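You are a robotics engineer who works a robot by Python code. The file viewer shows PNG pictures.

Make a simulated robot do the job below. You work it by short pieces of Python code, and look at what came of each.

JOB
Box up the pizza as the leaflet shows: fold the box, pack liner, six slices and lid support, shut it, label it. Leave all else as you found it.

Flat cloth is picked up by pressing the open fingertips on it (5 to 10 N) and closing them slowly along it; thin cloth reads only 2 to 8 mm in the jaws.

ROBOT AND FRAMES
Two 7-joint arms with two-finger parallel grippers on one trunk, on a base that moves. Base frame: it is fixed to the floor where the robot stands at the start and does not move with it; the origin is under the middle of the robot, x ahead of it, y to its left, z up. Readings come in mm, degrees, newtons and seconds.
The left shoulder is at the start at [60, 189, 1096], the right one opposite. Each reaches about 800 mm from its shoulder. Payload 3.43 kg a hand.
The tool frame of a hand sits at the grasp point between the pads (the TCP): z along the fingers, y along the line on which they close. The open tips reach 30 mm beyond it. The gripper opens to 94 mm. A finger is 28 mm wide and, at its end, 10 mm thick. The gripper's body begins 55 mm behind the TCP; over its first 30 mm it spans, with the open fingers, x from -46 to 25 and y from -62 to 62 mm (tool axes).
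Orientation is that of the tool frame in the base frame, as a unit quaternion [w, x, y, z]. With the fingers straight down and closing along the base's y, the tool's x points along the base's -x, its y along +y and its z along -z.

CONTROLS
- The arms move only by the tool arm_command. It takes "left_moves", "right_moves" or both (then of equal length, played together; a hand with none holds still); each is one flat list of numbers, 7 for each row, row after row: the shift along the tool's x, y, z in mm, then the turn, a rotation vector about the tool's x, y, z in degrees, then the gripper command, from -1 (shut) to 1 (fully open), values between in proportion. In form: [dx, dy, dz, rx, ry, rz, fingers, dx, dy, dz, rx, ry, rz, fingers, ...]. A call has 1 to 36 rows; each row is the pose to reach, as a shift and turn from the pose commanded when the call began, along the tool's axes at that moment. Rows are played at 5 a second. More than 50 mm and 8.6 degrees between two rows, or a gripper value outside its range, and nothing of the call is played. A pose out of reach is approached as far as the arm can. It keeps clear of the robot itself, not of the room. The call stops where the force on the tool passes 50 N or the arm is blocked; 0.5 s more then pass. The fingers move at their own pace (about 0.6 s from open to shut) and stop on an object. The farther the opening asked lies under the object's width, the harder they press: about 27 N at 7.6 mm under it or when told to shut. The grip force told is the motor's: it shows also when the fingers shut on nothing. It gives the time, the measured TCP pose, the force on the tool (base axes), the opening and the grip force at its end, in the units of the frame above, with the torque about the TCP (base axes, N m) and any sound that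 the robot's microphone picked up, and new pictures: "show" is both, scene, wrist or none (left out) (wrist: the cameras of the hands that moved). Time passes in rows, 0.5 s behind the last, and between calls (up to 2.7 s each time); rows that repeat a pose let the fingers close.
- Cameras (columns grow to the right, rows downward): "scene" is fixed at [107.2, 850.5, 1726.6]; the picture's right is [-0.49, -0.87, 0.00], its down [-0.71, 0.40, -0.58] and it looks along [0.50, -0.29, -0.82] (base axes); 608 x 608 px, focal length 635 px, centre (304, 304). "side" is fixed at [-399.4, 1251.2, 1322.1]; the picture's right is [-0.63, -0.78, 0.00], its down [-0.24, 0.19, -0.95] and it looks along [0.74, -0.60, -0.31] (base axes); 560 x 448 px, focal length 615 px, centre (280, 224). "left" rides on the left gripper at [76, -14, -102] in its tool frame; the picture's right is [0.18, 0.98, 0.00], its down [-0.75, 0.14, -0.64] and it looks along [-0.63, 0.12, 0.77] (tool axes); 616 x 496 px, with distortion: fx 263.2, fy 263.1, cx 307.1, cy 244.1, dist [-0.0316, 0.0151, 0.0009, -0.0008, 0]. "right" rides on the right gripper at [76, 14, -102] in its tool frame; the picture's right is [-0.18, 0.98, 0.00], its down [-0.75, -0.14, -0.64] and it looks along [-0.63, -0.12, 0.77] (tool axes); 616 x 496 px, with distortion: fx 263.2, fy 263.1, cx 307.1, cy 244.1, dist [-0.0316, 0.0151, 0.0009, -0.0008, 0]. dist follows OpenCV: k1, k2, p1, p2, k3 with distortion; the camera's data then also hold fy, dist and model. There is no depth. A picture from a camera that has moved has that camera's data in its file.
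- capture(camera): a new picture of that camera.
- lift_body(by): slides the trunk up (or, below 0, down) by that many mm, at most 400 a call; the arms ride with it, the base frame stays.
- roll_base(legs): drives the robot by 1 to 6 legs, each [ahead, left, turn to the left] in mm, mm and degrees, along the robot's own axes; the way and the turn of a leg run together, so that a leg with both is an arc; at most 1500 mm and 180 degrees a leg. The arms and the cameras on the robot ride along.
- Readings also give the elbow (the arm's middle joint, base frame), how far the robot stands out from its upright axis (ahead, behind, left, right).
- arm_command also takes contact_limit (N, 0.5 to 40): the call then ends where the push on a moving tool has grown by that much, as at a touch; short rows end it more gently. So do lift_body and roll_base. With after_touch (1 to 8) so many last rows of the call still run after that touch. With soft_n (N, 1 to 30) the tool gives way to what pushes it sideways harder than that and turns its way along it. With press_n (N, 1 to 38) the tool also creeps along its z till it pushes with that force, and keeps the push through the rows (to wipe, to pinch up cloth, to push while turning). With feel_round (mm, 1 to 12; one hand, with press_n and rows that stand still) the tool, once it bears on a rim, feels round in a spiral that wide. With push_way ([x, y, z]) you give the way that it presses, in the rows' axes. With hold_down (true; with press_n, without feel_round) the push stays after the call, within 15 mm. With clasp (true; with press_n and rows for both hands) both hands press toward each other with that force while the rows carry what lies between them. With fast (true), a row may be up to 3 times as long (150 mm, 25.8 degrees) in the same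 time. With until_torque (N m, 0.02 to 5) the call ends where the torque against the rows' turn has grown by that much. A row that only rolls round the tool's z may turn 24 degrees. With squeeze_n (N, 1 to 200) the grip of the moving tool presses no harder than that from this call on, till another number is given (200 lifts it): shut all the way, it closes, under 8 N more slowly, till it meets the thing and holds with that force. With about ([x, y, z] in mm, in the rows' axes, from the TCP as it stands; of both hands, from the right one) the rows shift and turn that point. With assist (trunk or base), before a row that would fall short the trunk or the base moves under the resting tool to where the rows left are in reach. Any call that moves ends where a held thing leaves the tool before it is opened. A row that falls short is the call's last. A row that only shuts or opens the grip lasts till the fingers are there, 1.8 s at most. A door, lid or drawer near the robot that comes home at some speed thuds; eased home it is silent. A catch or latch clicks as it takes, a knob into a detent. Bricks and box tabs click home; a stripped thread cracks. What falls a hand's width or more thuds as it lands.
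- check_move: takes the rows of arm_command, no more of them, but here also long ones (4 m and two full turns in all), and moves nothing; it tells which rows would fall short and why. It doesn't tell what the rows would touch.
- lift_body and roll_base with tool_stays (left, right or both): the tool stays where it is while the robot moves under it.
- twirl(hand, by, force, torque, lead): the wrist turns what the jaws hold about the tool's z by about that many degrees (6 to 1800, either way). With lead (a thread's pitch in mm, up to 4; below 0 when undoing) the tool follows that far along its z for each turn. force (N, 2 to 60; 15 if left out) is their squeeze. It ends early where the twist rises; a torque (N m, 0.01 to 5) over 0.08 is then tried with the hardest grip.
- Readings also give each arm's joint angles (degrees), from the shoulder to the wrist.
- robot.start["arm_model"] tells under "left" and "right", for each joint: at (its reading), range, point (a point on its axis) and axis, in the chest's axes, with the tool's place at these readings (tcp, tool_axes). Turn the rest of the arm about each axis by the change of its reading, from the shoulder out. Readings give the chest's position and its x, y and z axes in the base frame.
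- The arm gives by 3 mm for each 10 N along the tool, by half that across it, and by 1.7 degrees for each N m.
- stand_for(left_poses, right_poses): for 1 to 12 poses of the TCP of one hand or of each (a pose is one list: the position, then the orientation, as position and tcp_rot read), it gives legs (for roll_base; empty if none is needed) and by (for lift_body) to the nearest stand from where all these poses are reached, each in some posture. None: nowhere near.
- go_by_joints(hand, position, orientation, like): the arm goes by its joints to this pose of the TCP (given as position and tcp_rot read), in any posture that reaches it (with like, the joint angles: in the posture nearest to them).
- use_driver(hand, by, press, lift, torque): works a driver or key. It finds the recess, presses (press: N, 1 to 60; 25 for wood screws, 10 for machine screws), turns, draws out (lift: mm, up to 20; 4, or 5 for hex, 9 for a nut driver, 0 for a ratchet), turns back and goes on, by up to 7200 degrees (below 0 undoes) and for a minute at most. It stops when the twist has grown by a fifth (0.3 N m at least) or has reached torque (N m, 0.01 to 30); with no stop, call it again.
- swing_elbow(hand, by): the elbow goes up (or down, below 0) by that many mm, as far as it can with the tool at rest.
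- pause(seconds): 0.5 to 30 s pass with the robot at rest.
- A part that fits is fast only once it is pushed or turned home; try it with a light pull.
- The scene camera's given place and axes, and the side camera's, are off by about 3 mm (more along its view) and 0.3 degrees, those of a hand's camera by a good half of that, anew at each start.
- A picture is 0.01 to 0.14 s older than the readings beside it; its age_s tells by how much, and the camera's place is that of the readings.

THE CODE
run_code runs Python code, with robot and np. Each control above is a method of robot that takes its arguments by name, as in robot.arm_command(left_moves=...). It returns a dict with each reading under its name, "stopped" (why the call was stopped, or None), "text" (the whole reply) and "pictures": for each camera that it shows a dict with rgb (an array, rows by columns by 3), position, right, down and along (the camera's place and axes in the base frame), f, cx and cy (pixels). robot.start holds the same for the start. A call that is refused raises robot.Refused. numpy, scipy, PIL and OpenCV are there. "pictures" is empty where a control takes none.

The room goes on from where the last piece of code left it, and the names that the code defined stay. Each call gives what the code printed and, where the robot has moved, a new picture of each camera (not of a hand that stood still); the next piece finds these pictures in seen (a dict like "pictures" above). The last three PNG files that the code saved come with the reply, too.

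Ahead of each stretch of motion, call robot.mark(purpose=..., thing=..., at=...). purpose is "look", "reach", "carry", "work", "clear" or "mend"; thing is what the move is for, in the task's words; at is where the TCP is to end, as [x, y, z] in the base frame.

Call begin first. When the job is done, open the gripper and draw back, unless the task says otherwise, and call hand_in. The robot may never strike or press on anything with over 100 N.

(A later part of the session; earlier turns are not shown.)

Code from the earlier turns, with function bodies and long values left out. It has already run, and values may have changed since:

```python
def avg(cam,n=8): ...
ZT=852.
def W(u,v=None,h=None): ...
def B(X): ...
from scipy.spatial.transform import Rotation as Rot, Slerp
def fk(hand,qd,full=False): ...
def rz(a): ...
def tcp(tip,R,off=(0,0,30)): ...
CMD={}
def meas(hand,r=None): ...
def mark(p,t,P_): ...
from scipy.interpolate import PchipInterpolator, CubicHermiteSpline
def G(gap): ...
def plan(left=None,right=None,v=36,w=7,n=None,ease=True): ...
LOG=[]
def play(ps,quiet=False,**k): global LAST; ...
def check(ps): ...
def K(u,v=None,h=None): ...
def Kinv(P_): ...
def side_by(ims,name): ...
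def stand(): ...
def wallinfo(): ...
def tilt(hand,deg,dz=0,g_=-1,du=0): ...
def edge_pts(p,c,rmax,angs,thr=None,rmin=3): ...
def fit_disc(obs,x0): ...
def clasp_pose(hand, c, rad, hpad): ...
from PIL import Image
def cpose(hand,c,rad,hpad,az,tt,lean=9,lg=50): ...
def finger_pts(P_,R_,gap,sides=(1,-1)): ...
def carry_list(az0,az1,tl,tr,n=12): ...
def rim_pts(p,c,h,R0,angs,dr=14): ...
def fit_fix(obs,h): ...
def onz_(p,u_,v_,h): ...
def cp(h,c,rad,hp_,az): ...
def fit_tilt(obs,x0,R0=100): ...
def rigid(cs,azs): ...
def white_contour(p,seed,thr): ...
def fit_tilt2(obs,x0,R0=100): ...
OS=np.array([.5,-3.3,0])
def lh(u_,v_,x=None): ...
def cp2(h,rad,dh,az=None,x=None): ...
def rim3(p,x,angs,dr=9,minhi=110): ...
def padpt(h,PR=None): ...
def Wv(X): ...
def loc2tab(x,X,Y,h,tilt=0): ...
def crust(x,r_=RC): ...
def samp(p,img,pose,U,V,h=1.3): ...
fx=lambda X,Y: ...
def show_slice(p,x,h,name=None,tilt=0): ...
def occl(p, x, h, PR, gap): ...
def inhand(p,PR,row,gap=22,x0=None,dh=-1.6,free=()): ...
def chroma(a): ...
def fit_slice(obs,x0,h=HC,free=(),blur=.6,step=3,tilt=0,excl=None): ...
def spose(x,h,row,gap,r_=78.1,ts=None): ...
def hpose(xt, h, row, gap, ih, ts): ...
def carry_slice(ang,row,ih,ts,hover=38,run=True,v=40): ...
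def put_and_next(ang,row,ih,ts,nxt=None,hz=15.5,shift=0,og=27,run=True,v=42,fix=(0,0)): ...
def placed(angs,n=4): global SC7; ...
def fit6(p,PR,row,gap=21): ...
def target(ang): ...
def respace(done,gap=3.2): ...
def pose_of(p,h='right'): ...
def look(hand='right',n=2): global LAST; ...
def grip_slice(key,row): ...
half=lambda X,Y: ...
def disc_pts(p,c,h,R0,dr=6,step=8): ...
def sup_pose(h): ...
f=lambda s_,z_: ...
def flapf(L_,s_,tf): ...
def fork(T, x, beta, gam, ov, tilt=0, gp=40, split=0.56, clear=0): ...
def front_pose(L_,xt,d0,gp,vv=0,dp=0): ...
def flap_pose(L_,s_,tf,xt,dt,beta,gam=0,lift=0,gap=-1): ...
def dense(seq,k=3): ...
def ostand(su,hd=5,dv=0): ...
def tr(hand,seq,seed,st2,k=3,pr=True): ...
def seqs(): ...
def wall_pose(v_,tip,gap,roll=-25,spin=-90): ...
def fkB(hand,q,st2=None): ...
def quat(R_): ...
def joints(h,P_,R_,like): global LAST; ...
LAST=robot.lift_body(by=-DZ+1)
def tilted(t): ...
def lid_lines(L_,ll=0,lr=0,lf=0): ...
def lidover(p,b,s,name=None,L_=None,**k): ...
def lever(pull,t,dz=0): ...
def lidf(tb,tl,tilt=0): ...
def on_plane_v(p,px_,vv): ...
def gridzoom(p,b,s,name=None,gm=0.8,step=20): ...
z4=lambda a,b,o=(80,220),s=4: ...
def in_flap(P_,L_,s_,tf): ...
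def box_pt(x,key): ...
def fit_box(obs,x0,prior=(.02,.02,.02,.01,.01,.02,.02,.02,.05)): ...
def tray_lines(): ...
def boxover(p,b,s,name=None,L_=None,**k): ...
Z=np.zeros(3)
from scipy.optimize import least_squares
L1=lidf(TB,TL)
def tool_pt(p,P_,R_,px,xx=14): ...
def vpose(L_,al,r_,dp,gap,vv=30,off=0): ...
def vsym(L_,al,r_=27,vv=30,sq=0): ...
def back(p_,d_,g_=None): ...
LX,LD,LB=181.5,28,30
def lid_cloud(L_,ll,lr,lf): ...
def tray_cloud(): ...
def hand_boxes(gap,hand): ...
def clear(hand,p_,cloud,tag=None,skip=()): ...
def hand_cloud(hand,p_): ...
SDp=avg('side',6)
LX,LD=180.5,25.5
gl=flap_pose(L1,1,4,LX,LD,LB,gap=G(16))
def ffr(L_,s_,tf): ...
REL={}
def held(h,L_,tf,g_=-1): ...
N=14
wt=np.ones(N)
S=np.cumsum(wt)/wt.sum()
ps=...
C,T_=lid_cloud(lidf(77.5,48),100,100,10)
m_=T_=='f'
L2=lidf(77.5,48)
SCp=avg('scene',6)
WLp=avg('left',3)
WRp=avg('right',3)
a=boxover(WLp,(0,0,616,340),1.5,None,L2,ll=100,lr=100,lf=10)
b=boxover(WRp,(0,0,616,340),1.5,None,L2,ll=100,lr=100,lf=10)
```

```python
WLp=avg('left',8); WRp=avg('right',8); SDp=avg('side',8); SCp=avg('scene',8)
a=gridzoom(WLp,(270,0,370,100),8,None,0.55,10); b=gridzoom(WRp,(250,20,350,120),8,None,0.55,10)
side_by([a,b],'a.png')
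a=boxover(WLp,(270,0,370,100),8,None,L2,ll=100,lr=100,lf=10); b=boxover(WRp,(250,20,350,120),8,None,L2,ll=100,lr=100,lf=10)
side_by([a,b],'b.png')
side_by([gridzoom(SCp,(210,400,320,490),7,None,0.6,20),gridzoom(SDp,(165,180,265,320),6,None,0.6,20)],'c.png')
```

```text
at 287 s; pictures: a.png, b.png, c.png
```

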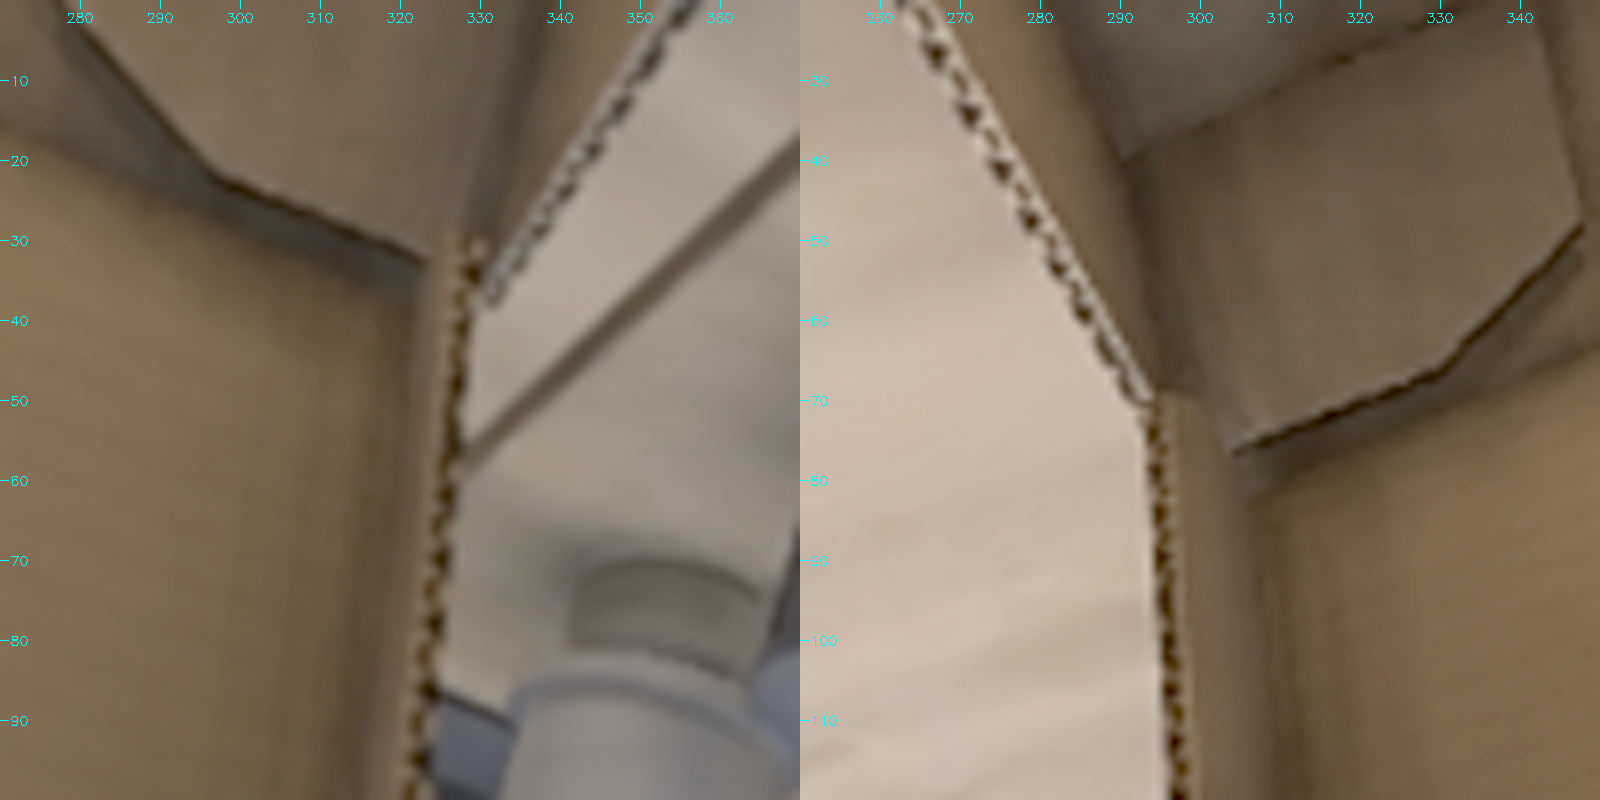

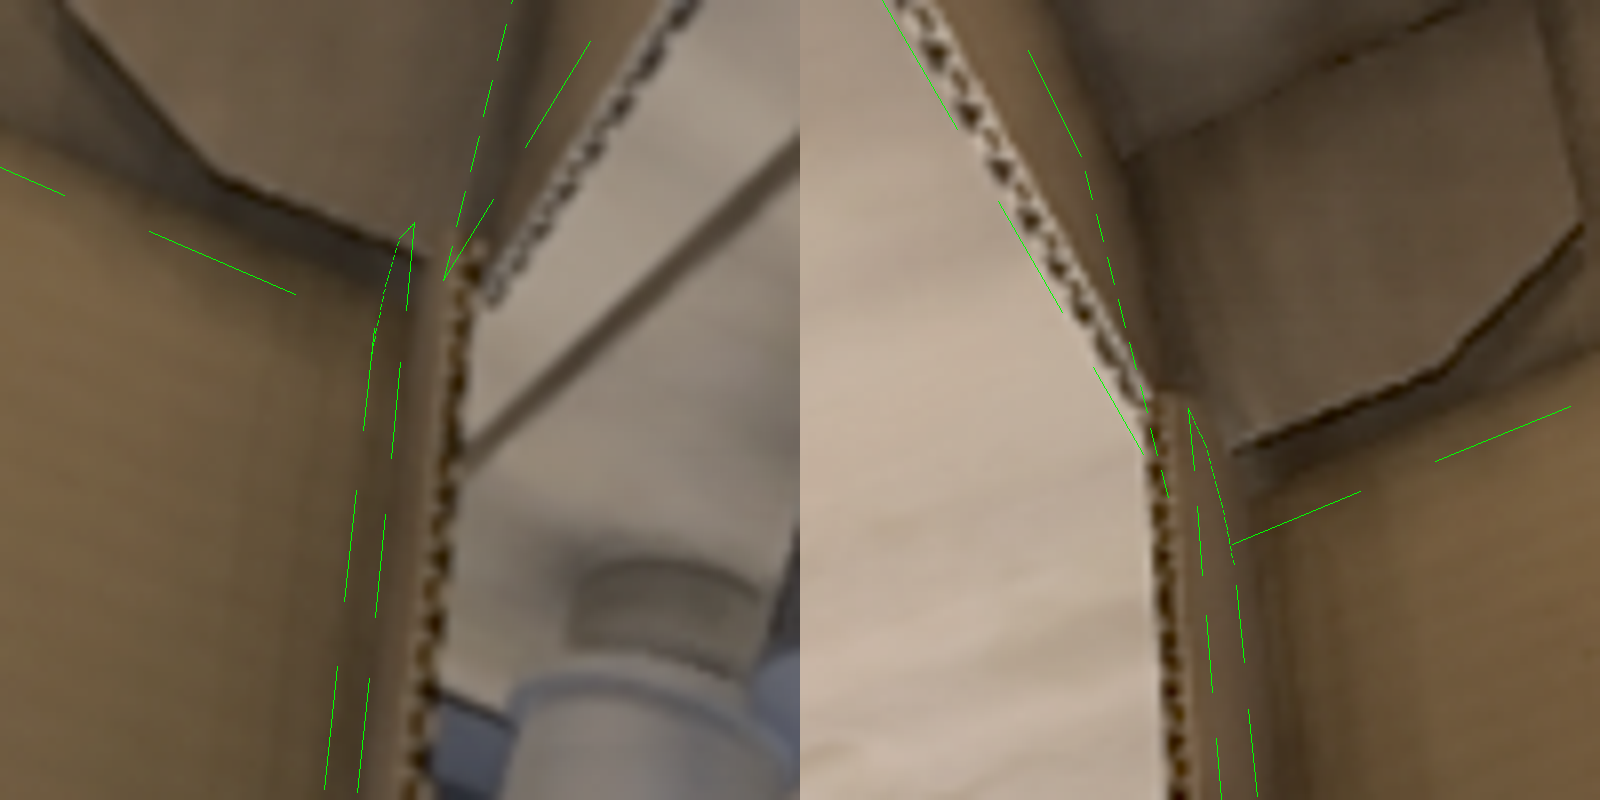

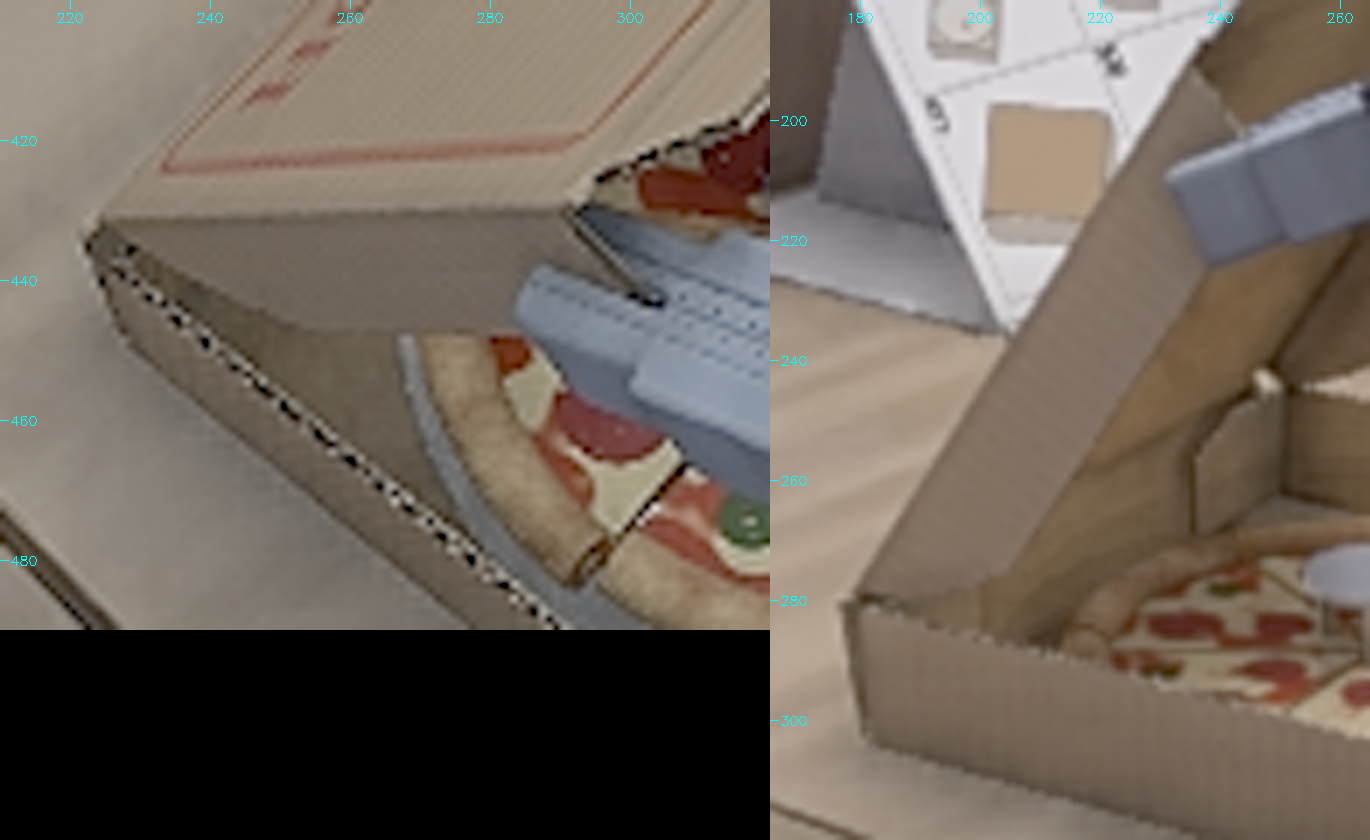

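```python
KEY=np.array([(77.5,48,100),(80.5,50,102.5),(85.5,53,103),(89,56,102),(90,59,98)]); tk=np.array([0,.2,.5,.78,1])
N=10; wt=np.ones(N); wt[0]=.6; wt[-1]=.5; S=np.cumsum(wt)/wt.sum(); KK=PchipInterpolator(tk,KEY)(np.clip(S,0,1))
ps={h:[held(h,lidf(a,b),c) for a,b,c in KK] for h in('left','right')}
print(check(ps)[:200]); TC=tray_cloud()
print([[clear(h,p_,TC)[:2] for p_ in ps[h][-3:]] for h in ps],[hand_cloud(h,ps[h][-1])[:,2].min() for h in ps])
mark('work','lid, side flaps into the tray',ps['right'][-1][0])
r=play(ps,contact_limit=9)
L3=lidf(90,59)
SCp=avg('scene',6); SDp=avg('side',6); WLp=avg('left',3); WRp=avg('right',3)
a=boxover(WLp,(0,0,616,340),1.5,None,L3,ll=98,lr=98,lf=10); b=boxover(WRp,(0,0,616,340),1.5,None,L3,ll=98,lr=98,lf=10)
Image.fromarray(np.vstack([a,b])).save('b.png')
side_by([gridzoom(SCp,(205,330,465,570),3.5,None,0.6,20),gridzoom(SDp,(165,200,365,345),4.5,None,0.6,20)],'c.png')
print(LAST['left_joint angles'],LAST['right_joint angles'],LAST['chest position'])
```

```text
every row is in reach
[[(48.6, 'cam'), (49.6, 'cam'), (50.3, 'cam')], [(62.5, 'cam'), (59.9, 'cam'), (57.8, 'tip-1')]] [np.float64(27.768687076580107), np.float64(51.98437515682538)]
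t 291.3 stopped: None ["left joints allow a turn about the tool's z of: [190.0, -170.0]", "right joints allow a turn about the tool's z of: [170.0, -180.0]", 'stops so far: 1, the hardest at 52 N']
  left tcp [-203.3   82.7  119.4] tip [-173.8   87.9  118.7] z [0.98, 0.17, -0.02] F [0.8 6.1 0. ] T [-0.0, -0.08, 0.09] gap 2.1 grip 27.1 | cmd-meas [ 0.2 -1.7  0. ] 0.4
  right tcp [-175.  -122.3  122.7] tip [-145.8 -120.8  115.9] z [0.97, 0.05, -0.23] F [ 1.2 -6.2  0.2] T [0.03, 0.06, -0.03] gap 6.3 grip 21.9 | cmd-meas [1.2 1.  0.3] 0.1
[-32.6, 25.7, 53.1, 110.7, 34.6, -96.7, 12.2] [-21.7, -2.0, 71.9, 106.7, 27.2, -73.8, 5.5] [-87.2, 431.1, 1109.6]
at 291 s; pictures: scene, right, left, side, b.png, c.png
```

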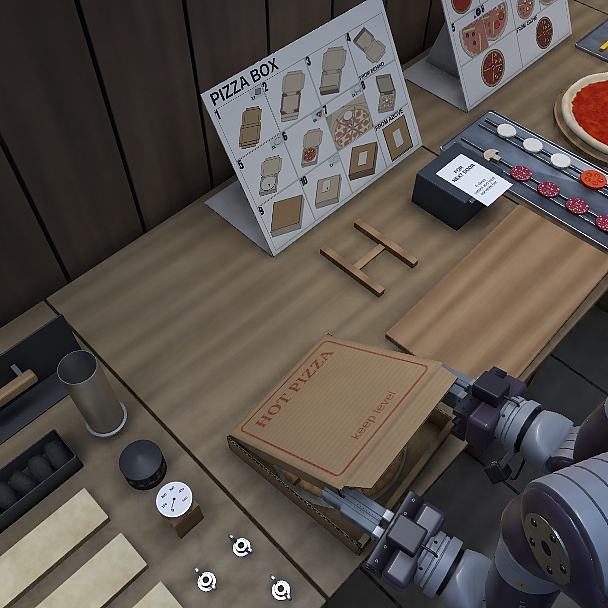

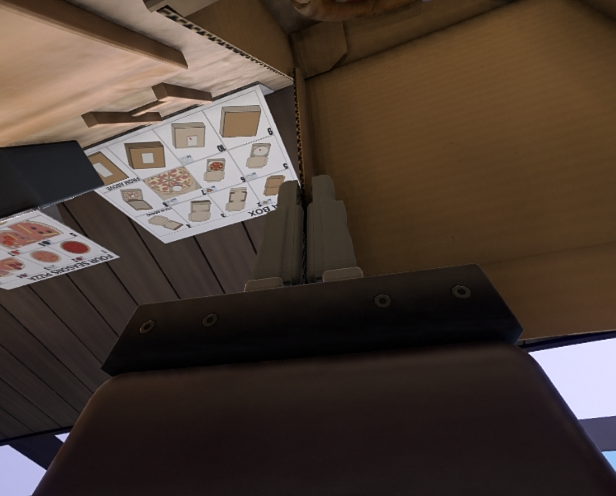

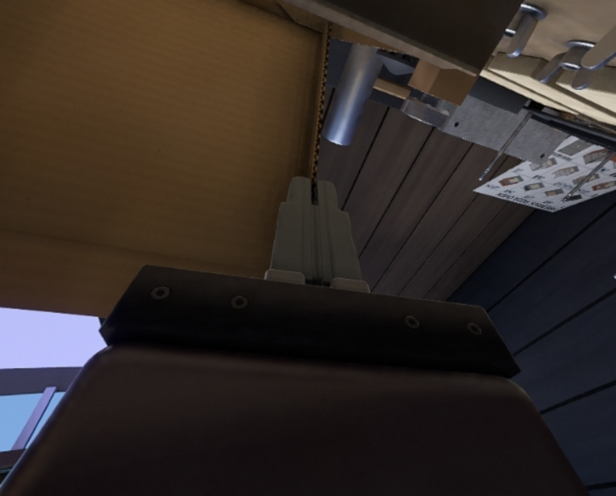

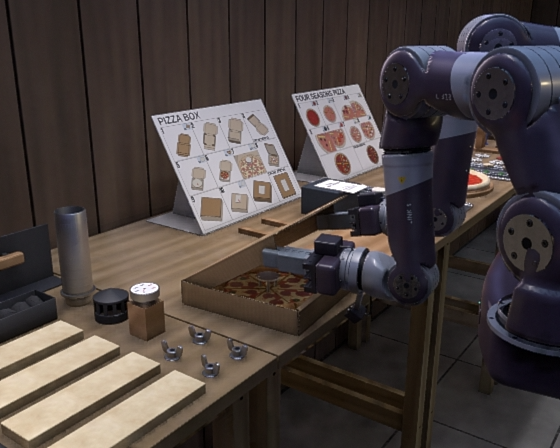

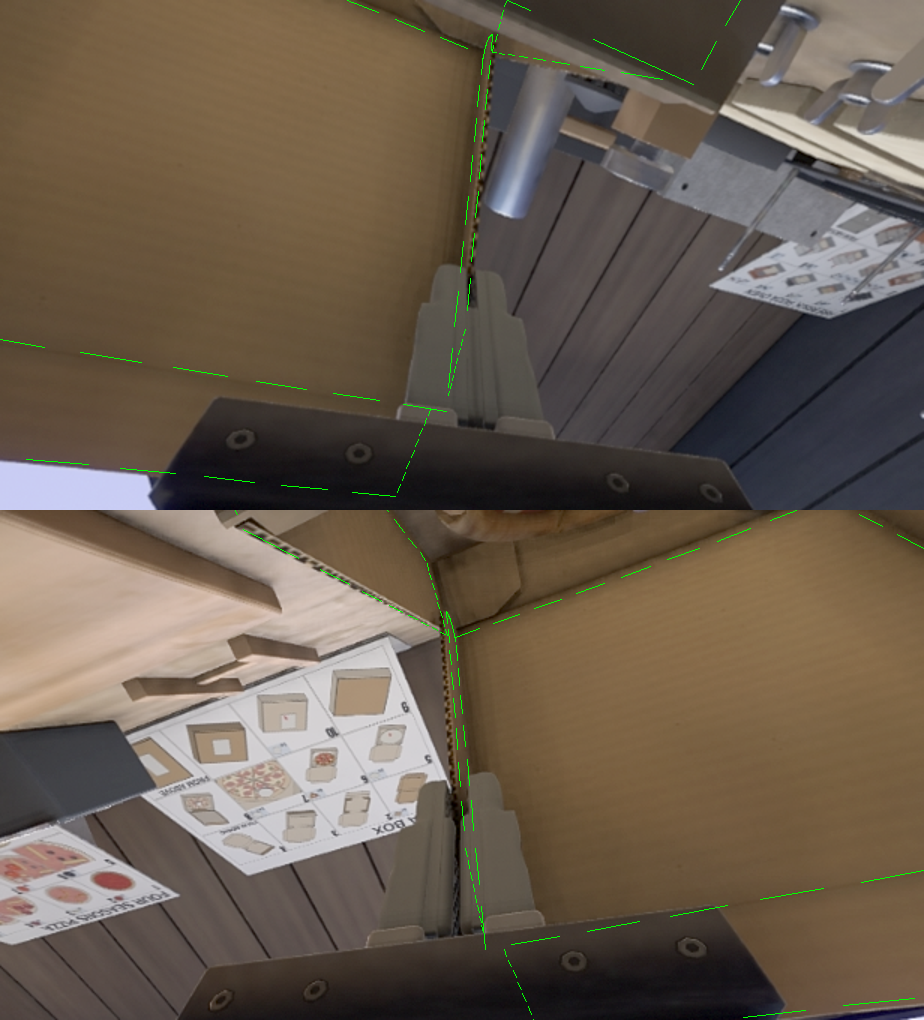

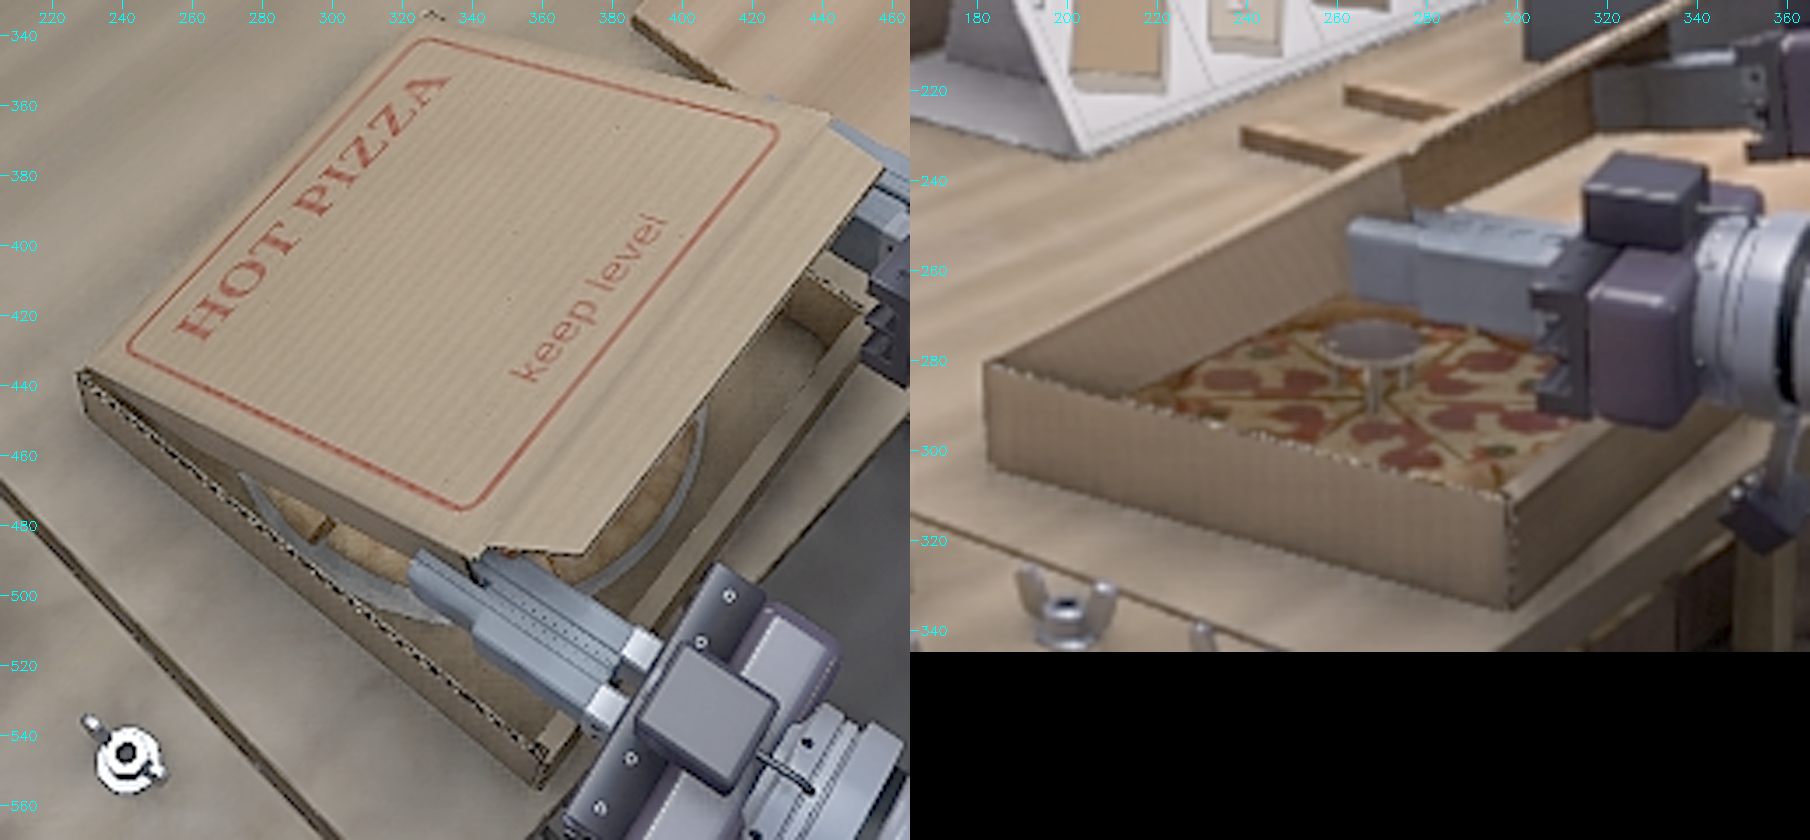

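```python
side_by([gridzoom(SCp,(215,420,255,460),12,None,0.6,10),gridzoom(SCp,(330,475,390,565),8,None,0.6,10),gridzoom(SCp,(425,350,470,430),9,None,0.6,10)],'a.png')
L3=lidf(90,59)
SCo=dict(SCp); SCo['position']=np.array(SCp['position'])+(W(OS)-W(Z))
side_by([boxover(SCo,(205,320,475,570),4,None,L3,ll=95,lr=92,lf=5)],'b.png')
```

```text
at 291 s; pictures: a.png, b.png
```

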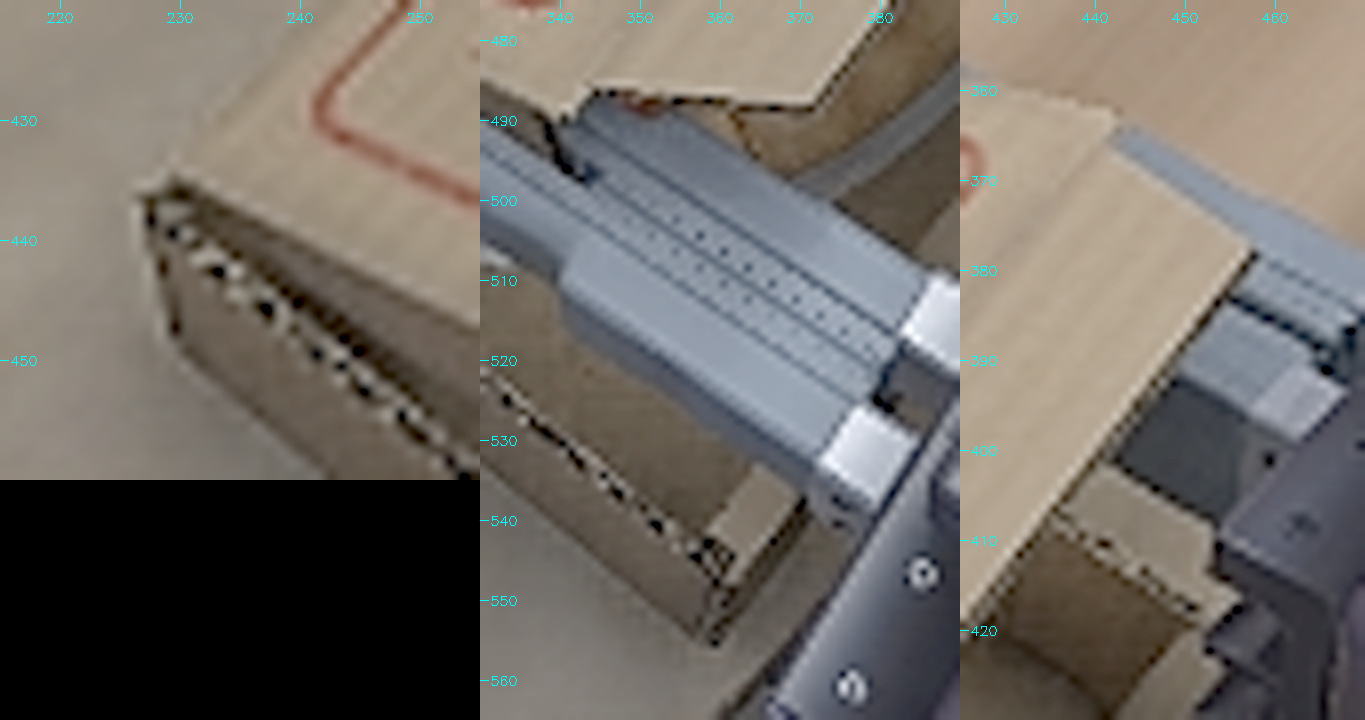

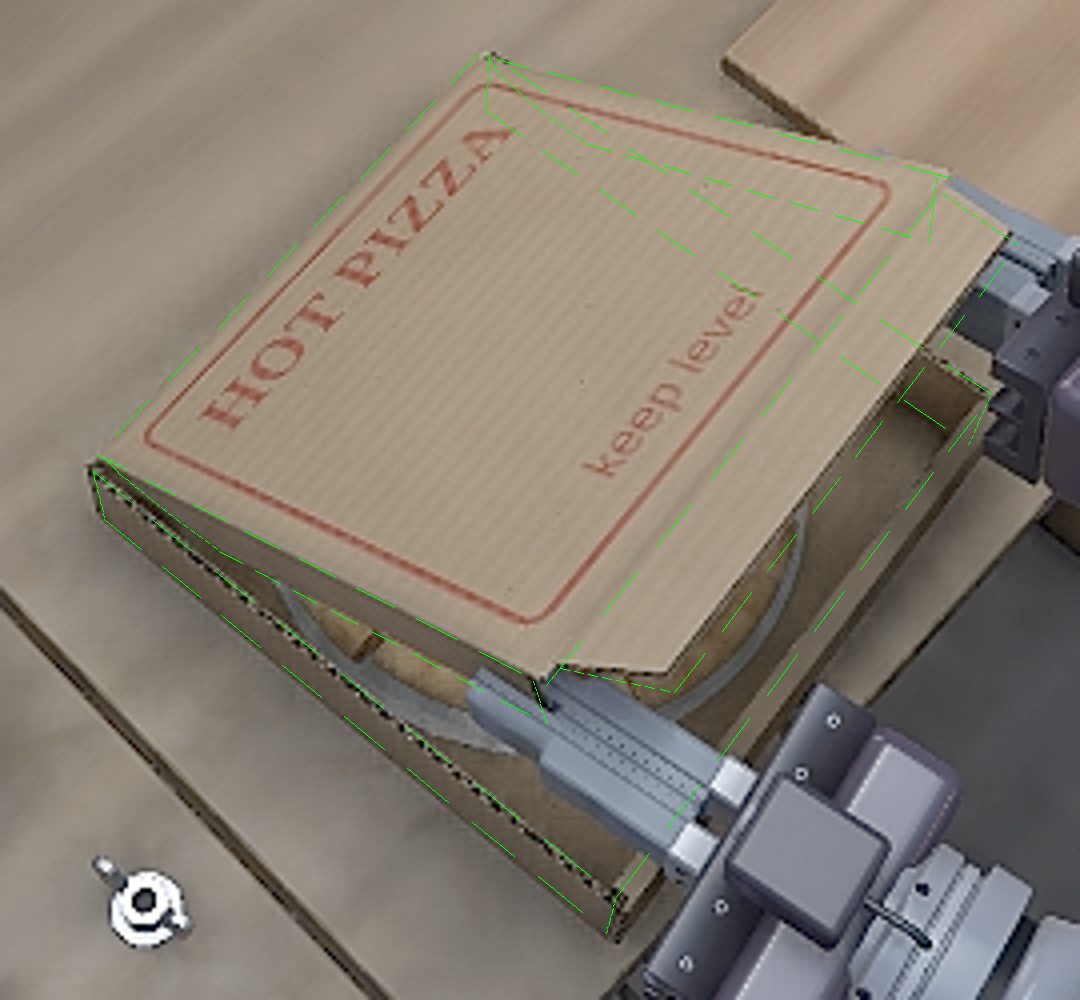

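```python
ps={'left':[held('left',lidf(90,b),c) for b,c in[(60.5,97),(62.5,94),(63.5,91)]],'right':[held('right',lidf(90,b),c) for b,c in[(60.5,97),(62.5,94.5),(63.5,92)]]}
print(check(ps)[:100]); hc=hand_cloud('left',ps['left'][-1]); print(hc[hc[:,0]>-257][:,2].min(),hc[hc[:,2]<15][:,0].max() if (hc[:,2]<15).any() else None)
mark('work','lid, side flaps into the tray',ps['right'][-1][0])
r=play(ps)
L4=lidf(90,63.5)
SCp=avg('scene',6); SDp=avg('side',6); WLp=avg('left',3); WRp=avg('right',4)
def sco(p):
    q_=dict(p); q_['position']=np.array(p['position'])+(W(OS)-W(Z)); return q_
side_by([boxover(sco(SCp),(205,320,475,570),3.5,None,L4,ll=90,lr=90,lf=3),gridzoom(WRp,(230,10,350,130),7,None,0.55,10)],'b.png')
print(LAST['left_joint angles'],LAST['right_joint angles'],LAST['chest position'])
```

```text
every row is in reach
75.65869897000661 -287.33200805433995
t 292.3 stopped: None ["left joints allow a turn about the tool's z of: [180.0, -170.0]", "right joints allow a turn about the tool's z of: [170.0, -180.0]", 'stops so far: 1, the hardest at 52 N']
  left tcp [-209.1   85.7  103.7] tip [-179.4   89.   105.8] z [0.99, 0.11, 0.07] F [0.8 2.1 2.2] T [0.09, -0.3, 0.01] gap 2.1 grip 27.4 | cmd-meas [ 0.1 -0.5 -0.5] 0.7
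  right tcp [-181.8 -127.6  108. ] tip [-152.2 -125.1  103.5] z [0.99, 0.09, -0.15] F [-0.2 -1.  -0.4] T [0.04, -0.11, 0.08] gap 6.3 grip 21.8 | cmd-meas [ 2.7  2.5 -0.2] 0.1
[-28.9, 32.3, 56.9, 105.6, 28.3, -107.2, 8.1] [-19.9, 2.8, 77.2, 102.1, 22.8, -83.5, 2.7] [-89.2, 431.6, 1109.6]
at 292 s; pictures: scene, right, left, side, b.png
```

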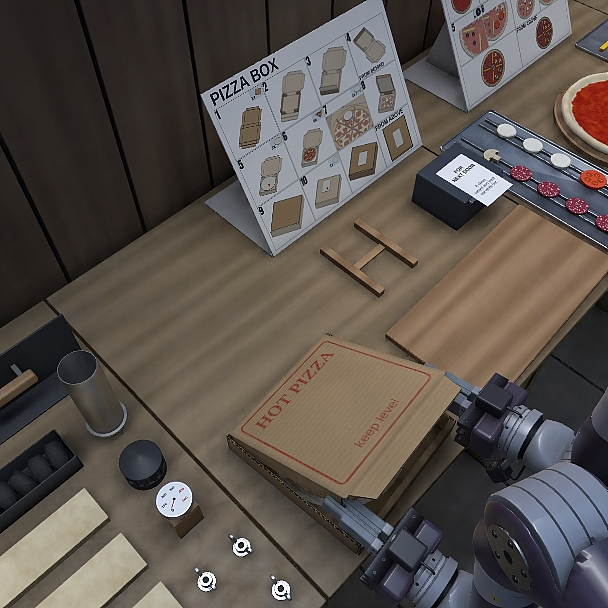

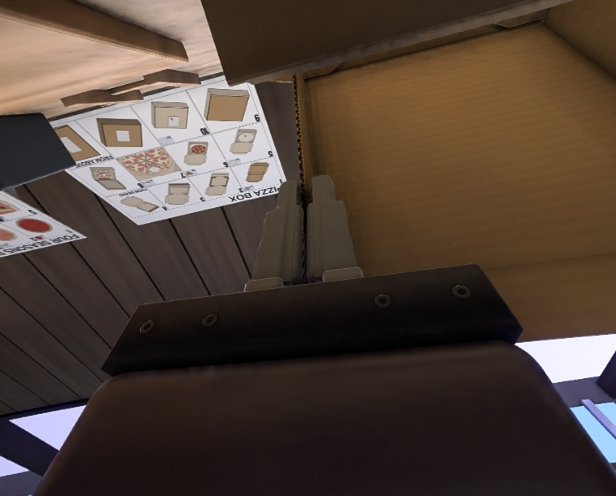

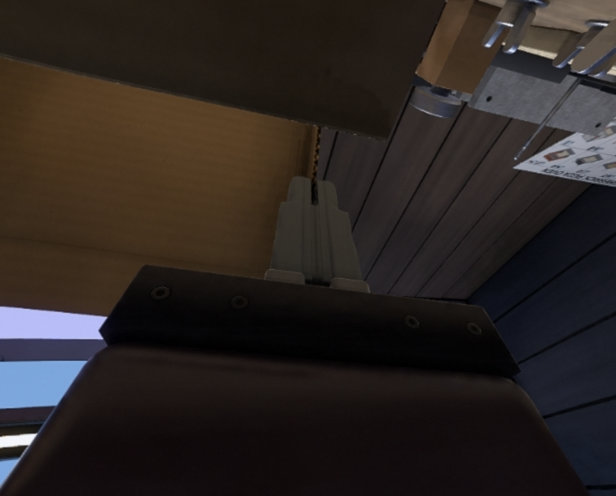

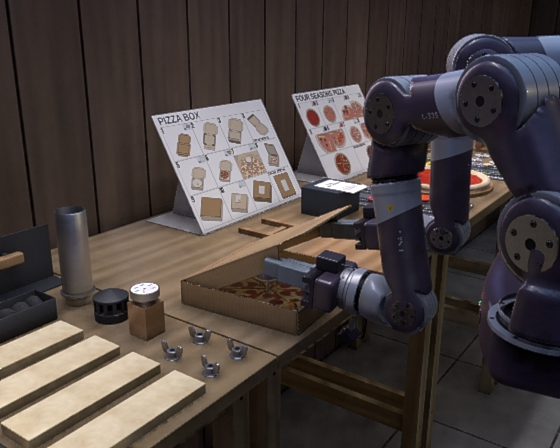

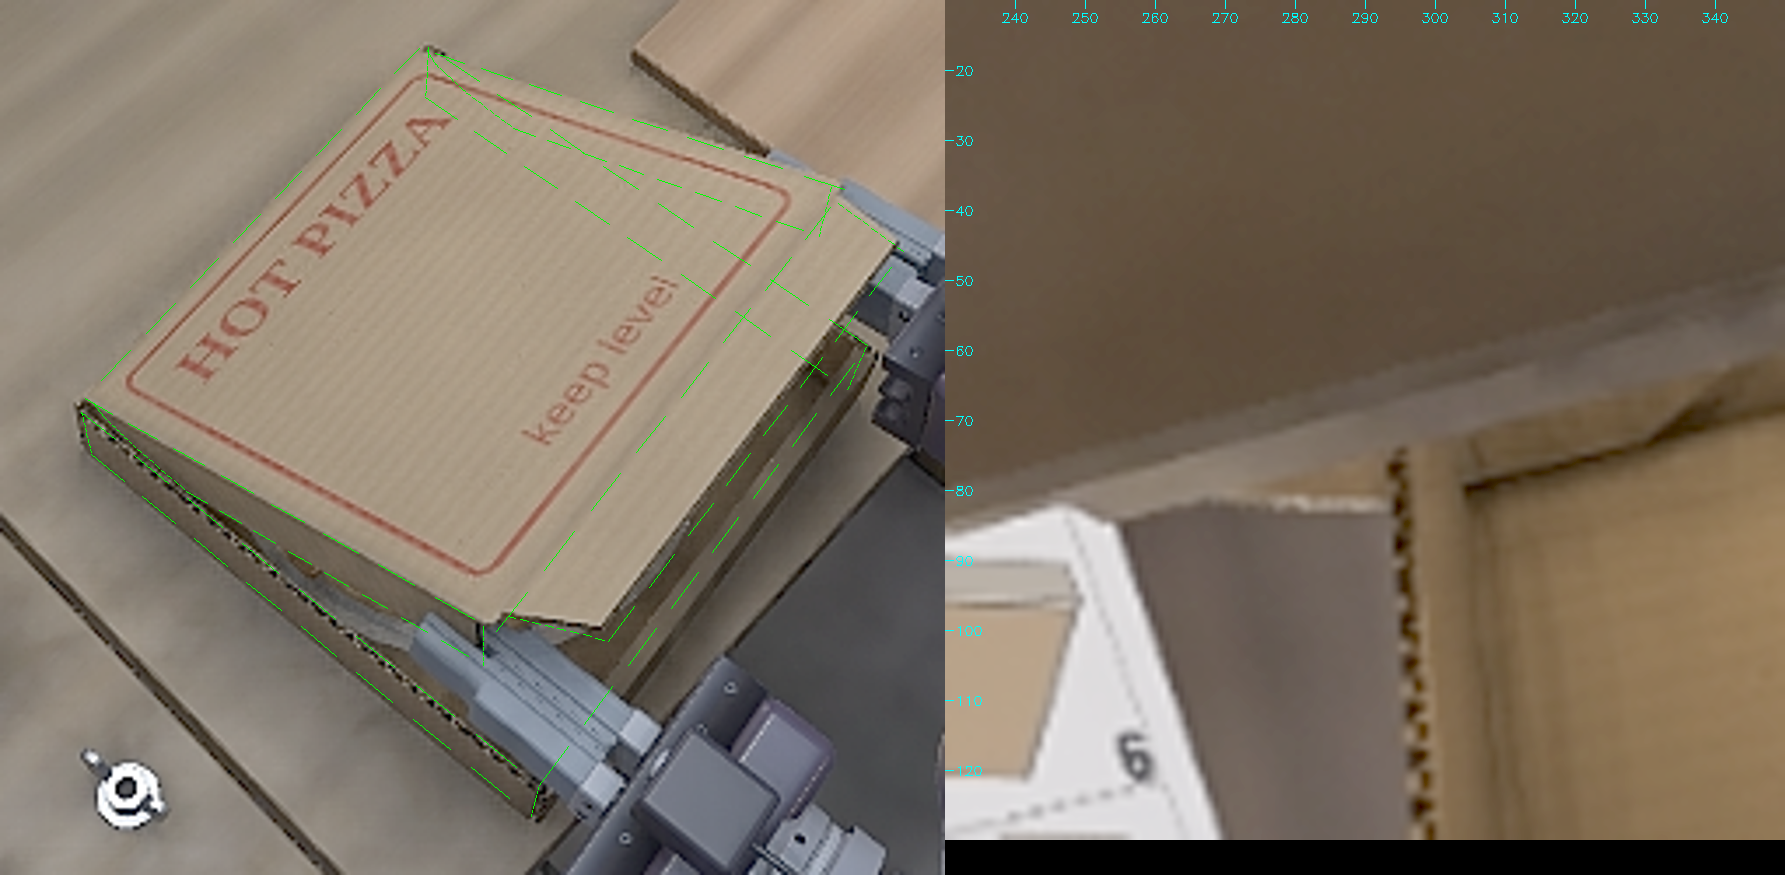

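```python
def hand_boxes(gap,hand):
    b={}
    for s_ in(1,-1):
        y=sorted([s_*gap/2,s_*(gap/2+10.5)]); b['tip%+d'%s_]=([-14,y[0],2],[14,y[1],30])
        y=sorted([s_*(gap/2-2.5),s_*(gap/2+14)]); b['fin%+d'%s_]=([-14,y[0],-55],[14,y[1],2])
    b['body']=([-26,-58,-120],[26,58,-55]); b['bump']=([-47,-24,-115],[-20,24,-65]); b['wrist']=([-42,-42,-240],[42,42,-120])
    cy=14 if hand=='right' else -14; b['cam']=([58,cy-16,-125],[94,cy+16,-88])
    return b
print(B(LAST['left_elbow']) if 'left_elbow' in LAST else [k for k in LAST if 'elbow' in k])
P0,R0=CMD['right']; Pm,Rm=meas('right'); P0=(P0+Pm)/2
v0=vpose(L4,3,23,50,40,off=14)
sl=Slerp([0,1],Rot.from_matrix([R0,v0[1]])); RR=lambda t:sl(t).as_matrix()
tp=lambda p_,t,g_:(tcp(K(*p_),RR(t)),RR(t),G(g_))
print(Kinv(P0+30*R0[:,2]),Kinv(v0[0]+30*v0[1][:,2]),np.degrees(Rot.from_matrix(R0.T@v0[1]).magnitude()))
wps=[(P0,R0,G(17),1),(P0-R0[:,2]*42,R0,G(17),2),tp((-115,-135,135),.25,24)+(3.5,),tp((-115,-85,195),.55,32)+(4,),tp((-100,0,205),.9,40)+(4.5,),v0+(2,)]
ps=plan(right=wps,n=17,ease=False)
C,T_=lid_cloud(L4,90,90,3); LH=hand_cloud('left',CMD['left']+(G(2),))
for p_ in ps['right']: print(Kinv(p_[0]+30*p_[1][:,2]),clear('right',p_,C,T_),clear('right',p_,LH)[:2],clear('right',p_,TC)[:2],hand_cloud('right',p_)[:,2].min().round())
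print(check(ps)[:300])
nxt=[vpose(L4,25,24,49,40),vpose(L4,50,27,47,40),vpose(L4,70,27,46,40),vsym(L4,90),vsym(L4,112),vsym(L4,135),vsym(L4,150),vsym(L4,170)]
print([clear('right',p_,LH)[:2] for p_ in nxt])
print(check({'right':ps['right']+nxt})[:400])
```

```text
[-383.2   52.   361.1]
[ -50.3 -108.   103.5] [-79.1  30.  173.1] 109.90348731001346
[ -50.1 -107.9  103.4] (5.0, 'fin+1', 'r') (94.4, 'body') (46.0, 'tip-1') 28.0
[ -66.4 -107.7  105.1] (7.9, 'tip+1', 'r') (94.2, 'body') (47.6, 'tip-1') 30.0
[ -89.8 -107.3  108.9] (11.4, 'tip+1', 'r') (94.0, 'body') (51.4, 'tip-1') 33.0
[ -98.8 -111.2  112.7] (17.9, 'tip+1', 'r') (104.0, 'body') (55.2, 'tip+1') 43.0
[-106.6 -121.4  118.9] (22.7, 'tip+1', 'f') (120.0, 'body') (59.8, 'tip+1') 57.0
[-112.4 -131.6  127. ] (23.7, 'tip+1', 'f') (136.3, 'body') (66.6, 'tip+1') 74.0
[-115.1 -134.8  136.1] (22.4, 'tip+1', 'f') (146.2, 'body') (75.4, 'tip+1') 94.0
[-115.8 -128.7  150. ] (12.7, 'tip+1', 'f') (150.2, 'body') (88.5, 'tip+1') 120.0
[-115.8 -116.8  167.7] (11.0, 'tip+1', 'f') (145.3, 'tip+1') (106.0, 'tip+1') 149.0
[-115.5 -101.8  184.2] (18.2, 'tip+1', 'f') (136.1, 'tip+1') (122.5, 'tip+1') 165.0
[-115.   -86.7  194.4] (25.2, 'tip+1', 'f') (126.7, 'tip+1') (133.2, 'tip+1') 175.0
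[-114.2  -71.2  198.3] (29.5, 'tip+1', 'f') (115.6, 'tip+1') (137.9, 'tip+1') 180.0
[-111.9  -52.9  201.6] (32.9, 'tip+1', 'f') (103.6, 'tip+1') (142.2, 'tip+1') 184.0
[-108.5  -33.5  203.9] (35.4, 'tip+1', 'f') (92.5, 'tip+1') (146.0, 'tip+1') 188.0
[-104.2  -14.7  205.1] (36.9, 'tip+1', 'f') (83.8, 'tip+1') (148.9, 'tip+1') 192.0
[-99.3   1.8 204.8] (37.2, 'tip+1', 'f') (77.6, 'tip+1') (150.5, 'tip+1') 194.0
[-90.5  16.6 193.3] (25.6, 'tip+1', 'f') (65.9, 'tip+1') (140.7, 'tip+1') 184.0
[-79.1  30.  173.1] (9.2, 'tip+1', 'f') (52.9, 'tip+1') (122.5, 'tip+1') 166.0
right hand would fall short: row 13, 14, 15, 16, 17, 18 (row 13: joint 4 at its end (1 is at the shoulder); short by 12.0 mm and 5.0 degrees; another posture of the arm reaches the last pose; with assist the robot looks for a place from which the rows are in reach)
[(32.0, 'tip+1'), (25.9, 'tip+1'), (27.9, 'tip+1'), (30.3, 'fin+1'), (31.5, 'fin+1'), (26.9, 'body'), (15.8, 'body'), (3.1, 'body')]
right hand would fall short: row 13, 14, 15, 16, 17, 18, 19, 20, 21, 22, 23, 24, 25, 26 (row 13: joint 4 at its end (1 is at the shoulder); short by 12.0 mm and 5.0 degrees; the last pose is in reach with the trunk moved by -200.0 mm; with assist the robot looks for a place from which the rows are in reach)
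at 292 s; pictures: scene, side
```

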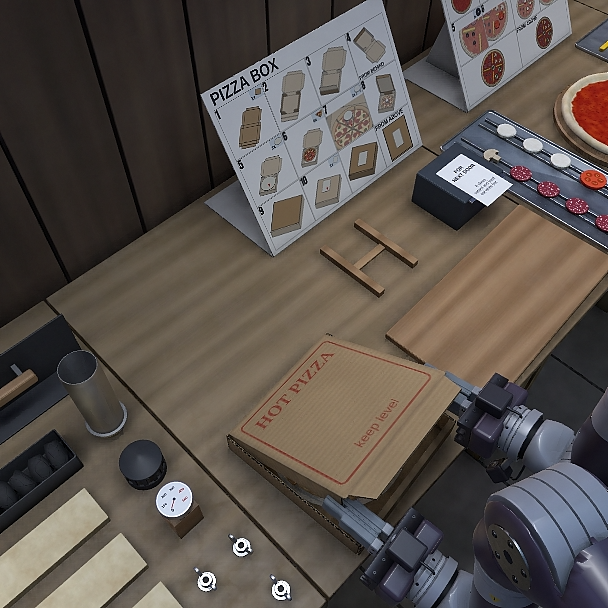

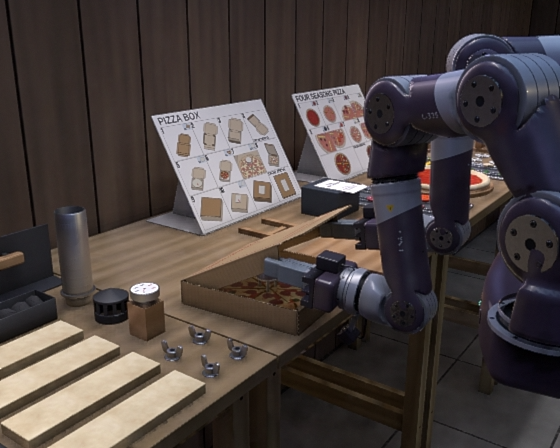

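```python
def ikj(hand,p_,j3,seed,st=None):
    (su,sv,sh),zc=st or stand(); Rs=rz(sh); Pc=Rs.T@(np.array(p_[0],float)-np.array([su+1.5,sv+1.5,zc-ZT])); Rc=Rs.T@p_[1]
    def f(q):
        T,R=fk(hand,q); return np.r_[T-Pc,200*Rot.from_matrix(R@Rc.T).as_rotvec(),1*(q[2]-j3)]
    r_=least_squares(f,np.array(seed,float),max_nfev=80); q=r_.x.copy(); q[4]=(q[4]+180)%360-180; q[6]=(q[6]+180)%360-180
    return round(float(np.linalg.norm(r_.fun[:6])),1),q.round().astype(int).tolist()
for nm,p_ in(('v0',v0),('v90',vsym(L4,90)),('v135',vsym(L4,135)),('v170',vsym(L4,170)),('v105 low',vsym(lidf(90,83),105)),('press70',vpose(lidf(90,90),90,0,70,40))):
    print(nm)
    for j3 in(-15,10,40,70): print('   ',j3,ikj('right',p_,j3,[-30,10,j3,95,150,-40,120]))
print(B(LAST['right_elbow']),stand(),ZT)
```

```text
v0
    -15 (0.0, [-30, 30, -15, 112, 169, -42, 130])
    10 (0.0, [-30, 18, 10, 99, 169, -43, 130])
    40 (0.0, [-30, 3, 40, 78, 170, -48, 128])
    70 (0.0, [-30, -10, 70, 51, 171, -58, 126])
v90
    -15 (0.0, [-31, 33, -15, 120, 158, -28, 143])
    10 (0.0, [-31, 21, 10, 107, 158, -29, 142])
    40 (0.0, [-31, 5, 40, 87, 162, -34, 138])
    70 (0.0, [-31, -10, 70, 62, 165, -44, 134])
v135
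    -15 (0.0, [-38, 33, -15, 136, 76, -26, -131])
    10 (0.0, [-38, 20, 10, 122, 79, -26, -134])
    40 (0.0, [-38, 3, 40, 103, 91, -26, -148])
    70 (0.0, [-38, -15, 70, 81, 111, -28, -170])
v170
    -15 (0.0, [-44, 40, -15, 143, 53, -50, -102])
    10 (0.0, [-44, 26, 10, 130, 54, -49, -103])
    40 (0.0, [-44, 8, 40, 111, 59, -46, -111])
    70 (0.0, [-44, -12, 70, 90, 69, -41, -125])
v105 low
    -15 (0.0, [-43, 46, -15, 142, 52, -41, -98])
    10 (0.0, [-43, 33, 10, 129, 53, -40, -100])
    40 (0.0, [-43, 15, 40, 110, 60, -36, -108])
    70 (0.0, [-43, -5, 70, 89, 74, -32, -126])
press70
    -15 (0.0, [-33, 42, -15, 127, 130, -15, 173])
    10 (0.0, [-33, 29, 10, 113, 133, -16, 170])
    40 (0.0, [-33, 13, 40, 94, 145, -20, 157])
    70 (0.0, [-33, -3, 70, 70, 156, -29, 146])
[-402.5 -155.   408.6] ((np.float64(-641.8602948019646), np.float64(-58.03222323606672), np.float64(8.18)), 1109.6) 852.0
at 292 s; pictures: none, as the robot has not moved
```

```python
def vpose(L_,al,r_,dp,gap,vv=42,off=0,psi=40):
    o,Rl=L_; l_,y_,n_=Rl.T; a_,d_,p_=np.radians([al,dp,psi])
    e=o+l_*222.5+y_*vv; pl=e+r_*(np.cos(a_)*l_+np.sin(a_)*n_)+(1.5+off)*(np.sin(a_)*l_-np.cos(a_)*n_)
    z0=-l_*np.cos(d_)+n_*np.sin(d_); c=l_*np.sin(d_)+n_*np.cos(d_)
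    z=z0*np.cos(p_)+y_*np.sin(p_); x=-y_*np.cos(p_)+z0*np.sin(p_); R_=np.c_[x,np.cross(z,x),z]
    return (pl-c*gap/2-29.3*z-13.3*x*min(1,psi/10),R_,G(gap))
def vsym(L_,al,r_=27,vv=42,sq=0,psi=40):
    dp=(180-al)/2; gap=2*(r_*np.sin(np.radians(dp))+1.5*np.cos(np.radians(dp))); P_,R_,_=vpose(L_,al,r_,dp,gap,vv,0,psi); return (P_,R_,G(max(0,gap-sq)))
for psi in(35,45):
  print('psi',psi)
  for nm,p_ in(('v0',vpose(L4,3,23,48,40,off=14,psi=psi)),('v90',vsym(L4,90,psi=psi)),('v135',vsym(L4,135,psi=psi)),('v170',vsym(L4,170,psi=psi)),('v105 low',vsym(lidf(90,83),105,psi=psi)),('press',vpose(lidf(90,90),90,0,85,40,psi=psi))):
    print('  ',nm,[ikj('right',p_,j3,[-10,10,j3,95,-110,-40,60]) for j3 in(20,65)],clear('right',p_,LH)[:2],(p_[0]-205*p_[1][:,2]).round())
```

```text
psi 35
   v0 [(0.0, [-14, 9, 20, 107, -120, -34, 53]), (0.0, [-14, -15, 65, 74, -133, -41, 69])] (52.4, 'tip+1') [-235. -105.  366.]
   v90 [(0.0, [-14, 14, 20, 112, -100, -29, 30]), (0.0, [-14, -11, 65, 80, -120, -33, 53])] (30.4, 'tip+1') [-244. -106.  317.]
   v135 [(0.0, [-18, 15, 20, 126, -37, -35, -42]), (0.0, [-18, -14, 65, 96, -54, -26, -22])] (26.4, 'tip+1') [-301. -112.  277.]
   v170 [(0.0, [-20, 22, 20, 132, -17, -59, -69]), (0.0, [-20, -9, 65, 104, -21, -45, -63])] (22.0, 'body') [-333. -115.  235.]
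   v105 low [(0.0, [-21, 30, 20, 132, -21, -57, -61]), (0.0, [-21, -1, 65, 103, -26, -43, -54])] (3.7, 'fin+1') [-335. -115.  198.]
   press [(0.0, [-13, 29, 20, 105, -107, -34, 38]), (0.0, [-13, 5, 65, 71, -122, -39, 57])] (15.4, 'fin+1') [-209. -103.  246.]
psi 45
   v0 [(0.0, [-8, 12, 20, 109, -106, -43, 35]), (0.0, [-8, -13, 65, 77, -117, -48, 51])] (52.4, 'tip+1') [-226. -137.  343.]
   v90 [(0.0, [-9, 18, 20, 113, -91, -40, 16]), (0.0, [-9, -8, 65, 81, -106, -42, 35])] (32.4, 'tip+1') [-233. -138.  294.]
   v135 [(0.0, [-11, 19, 20, 125, -53, -47, -36]), (0.0, [-11, -10, 65, 95, -65, -40, -19])] (30.1, 'tip+1') [-282. -143.  259.]
   v170 [(0.0, [-12, 25, 20, 130, -36, -64, -64]), (0.0, [-12, -5, 65, 101, -42, -53, -53])] (30.8, 'tip+1') [-309. -145.  223.]
   v105 low [(0.0, [-12, 34, 20, 129, -38, -63, -58]), (0.0, [-12, 4, 65, 100, -44, -52, -47])] (9.4, 'fin+1') [-315. -146.  181.]
   press [(0.0, [-8, 33, 20, 106, -97, -44, 24]), (0.0, [-8, 9, 65, 73, -109, -46, 41])] (16.3, 'fin+1') [-204. -135.  222.]
at 292 s; pictures: none, as the robot has not moved
```

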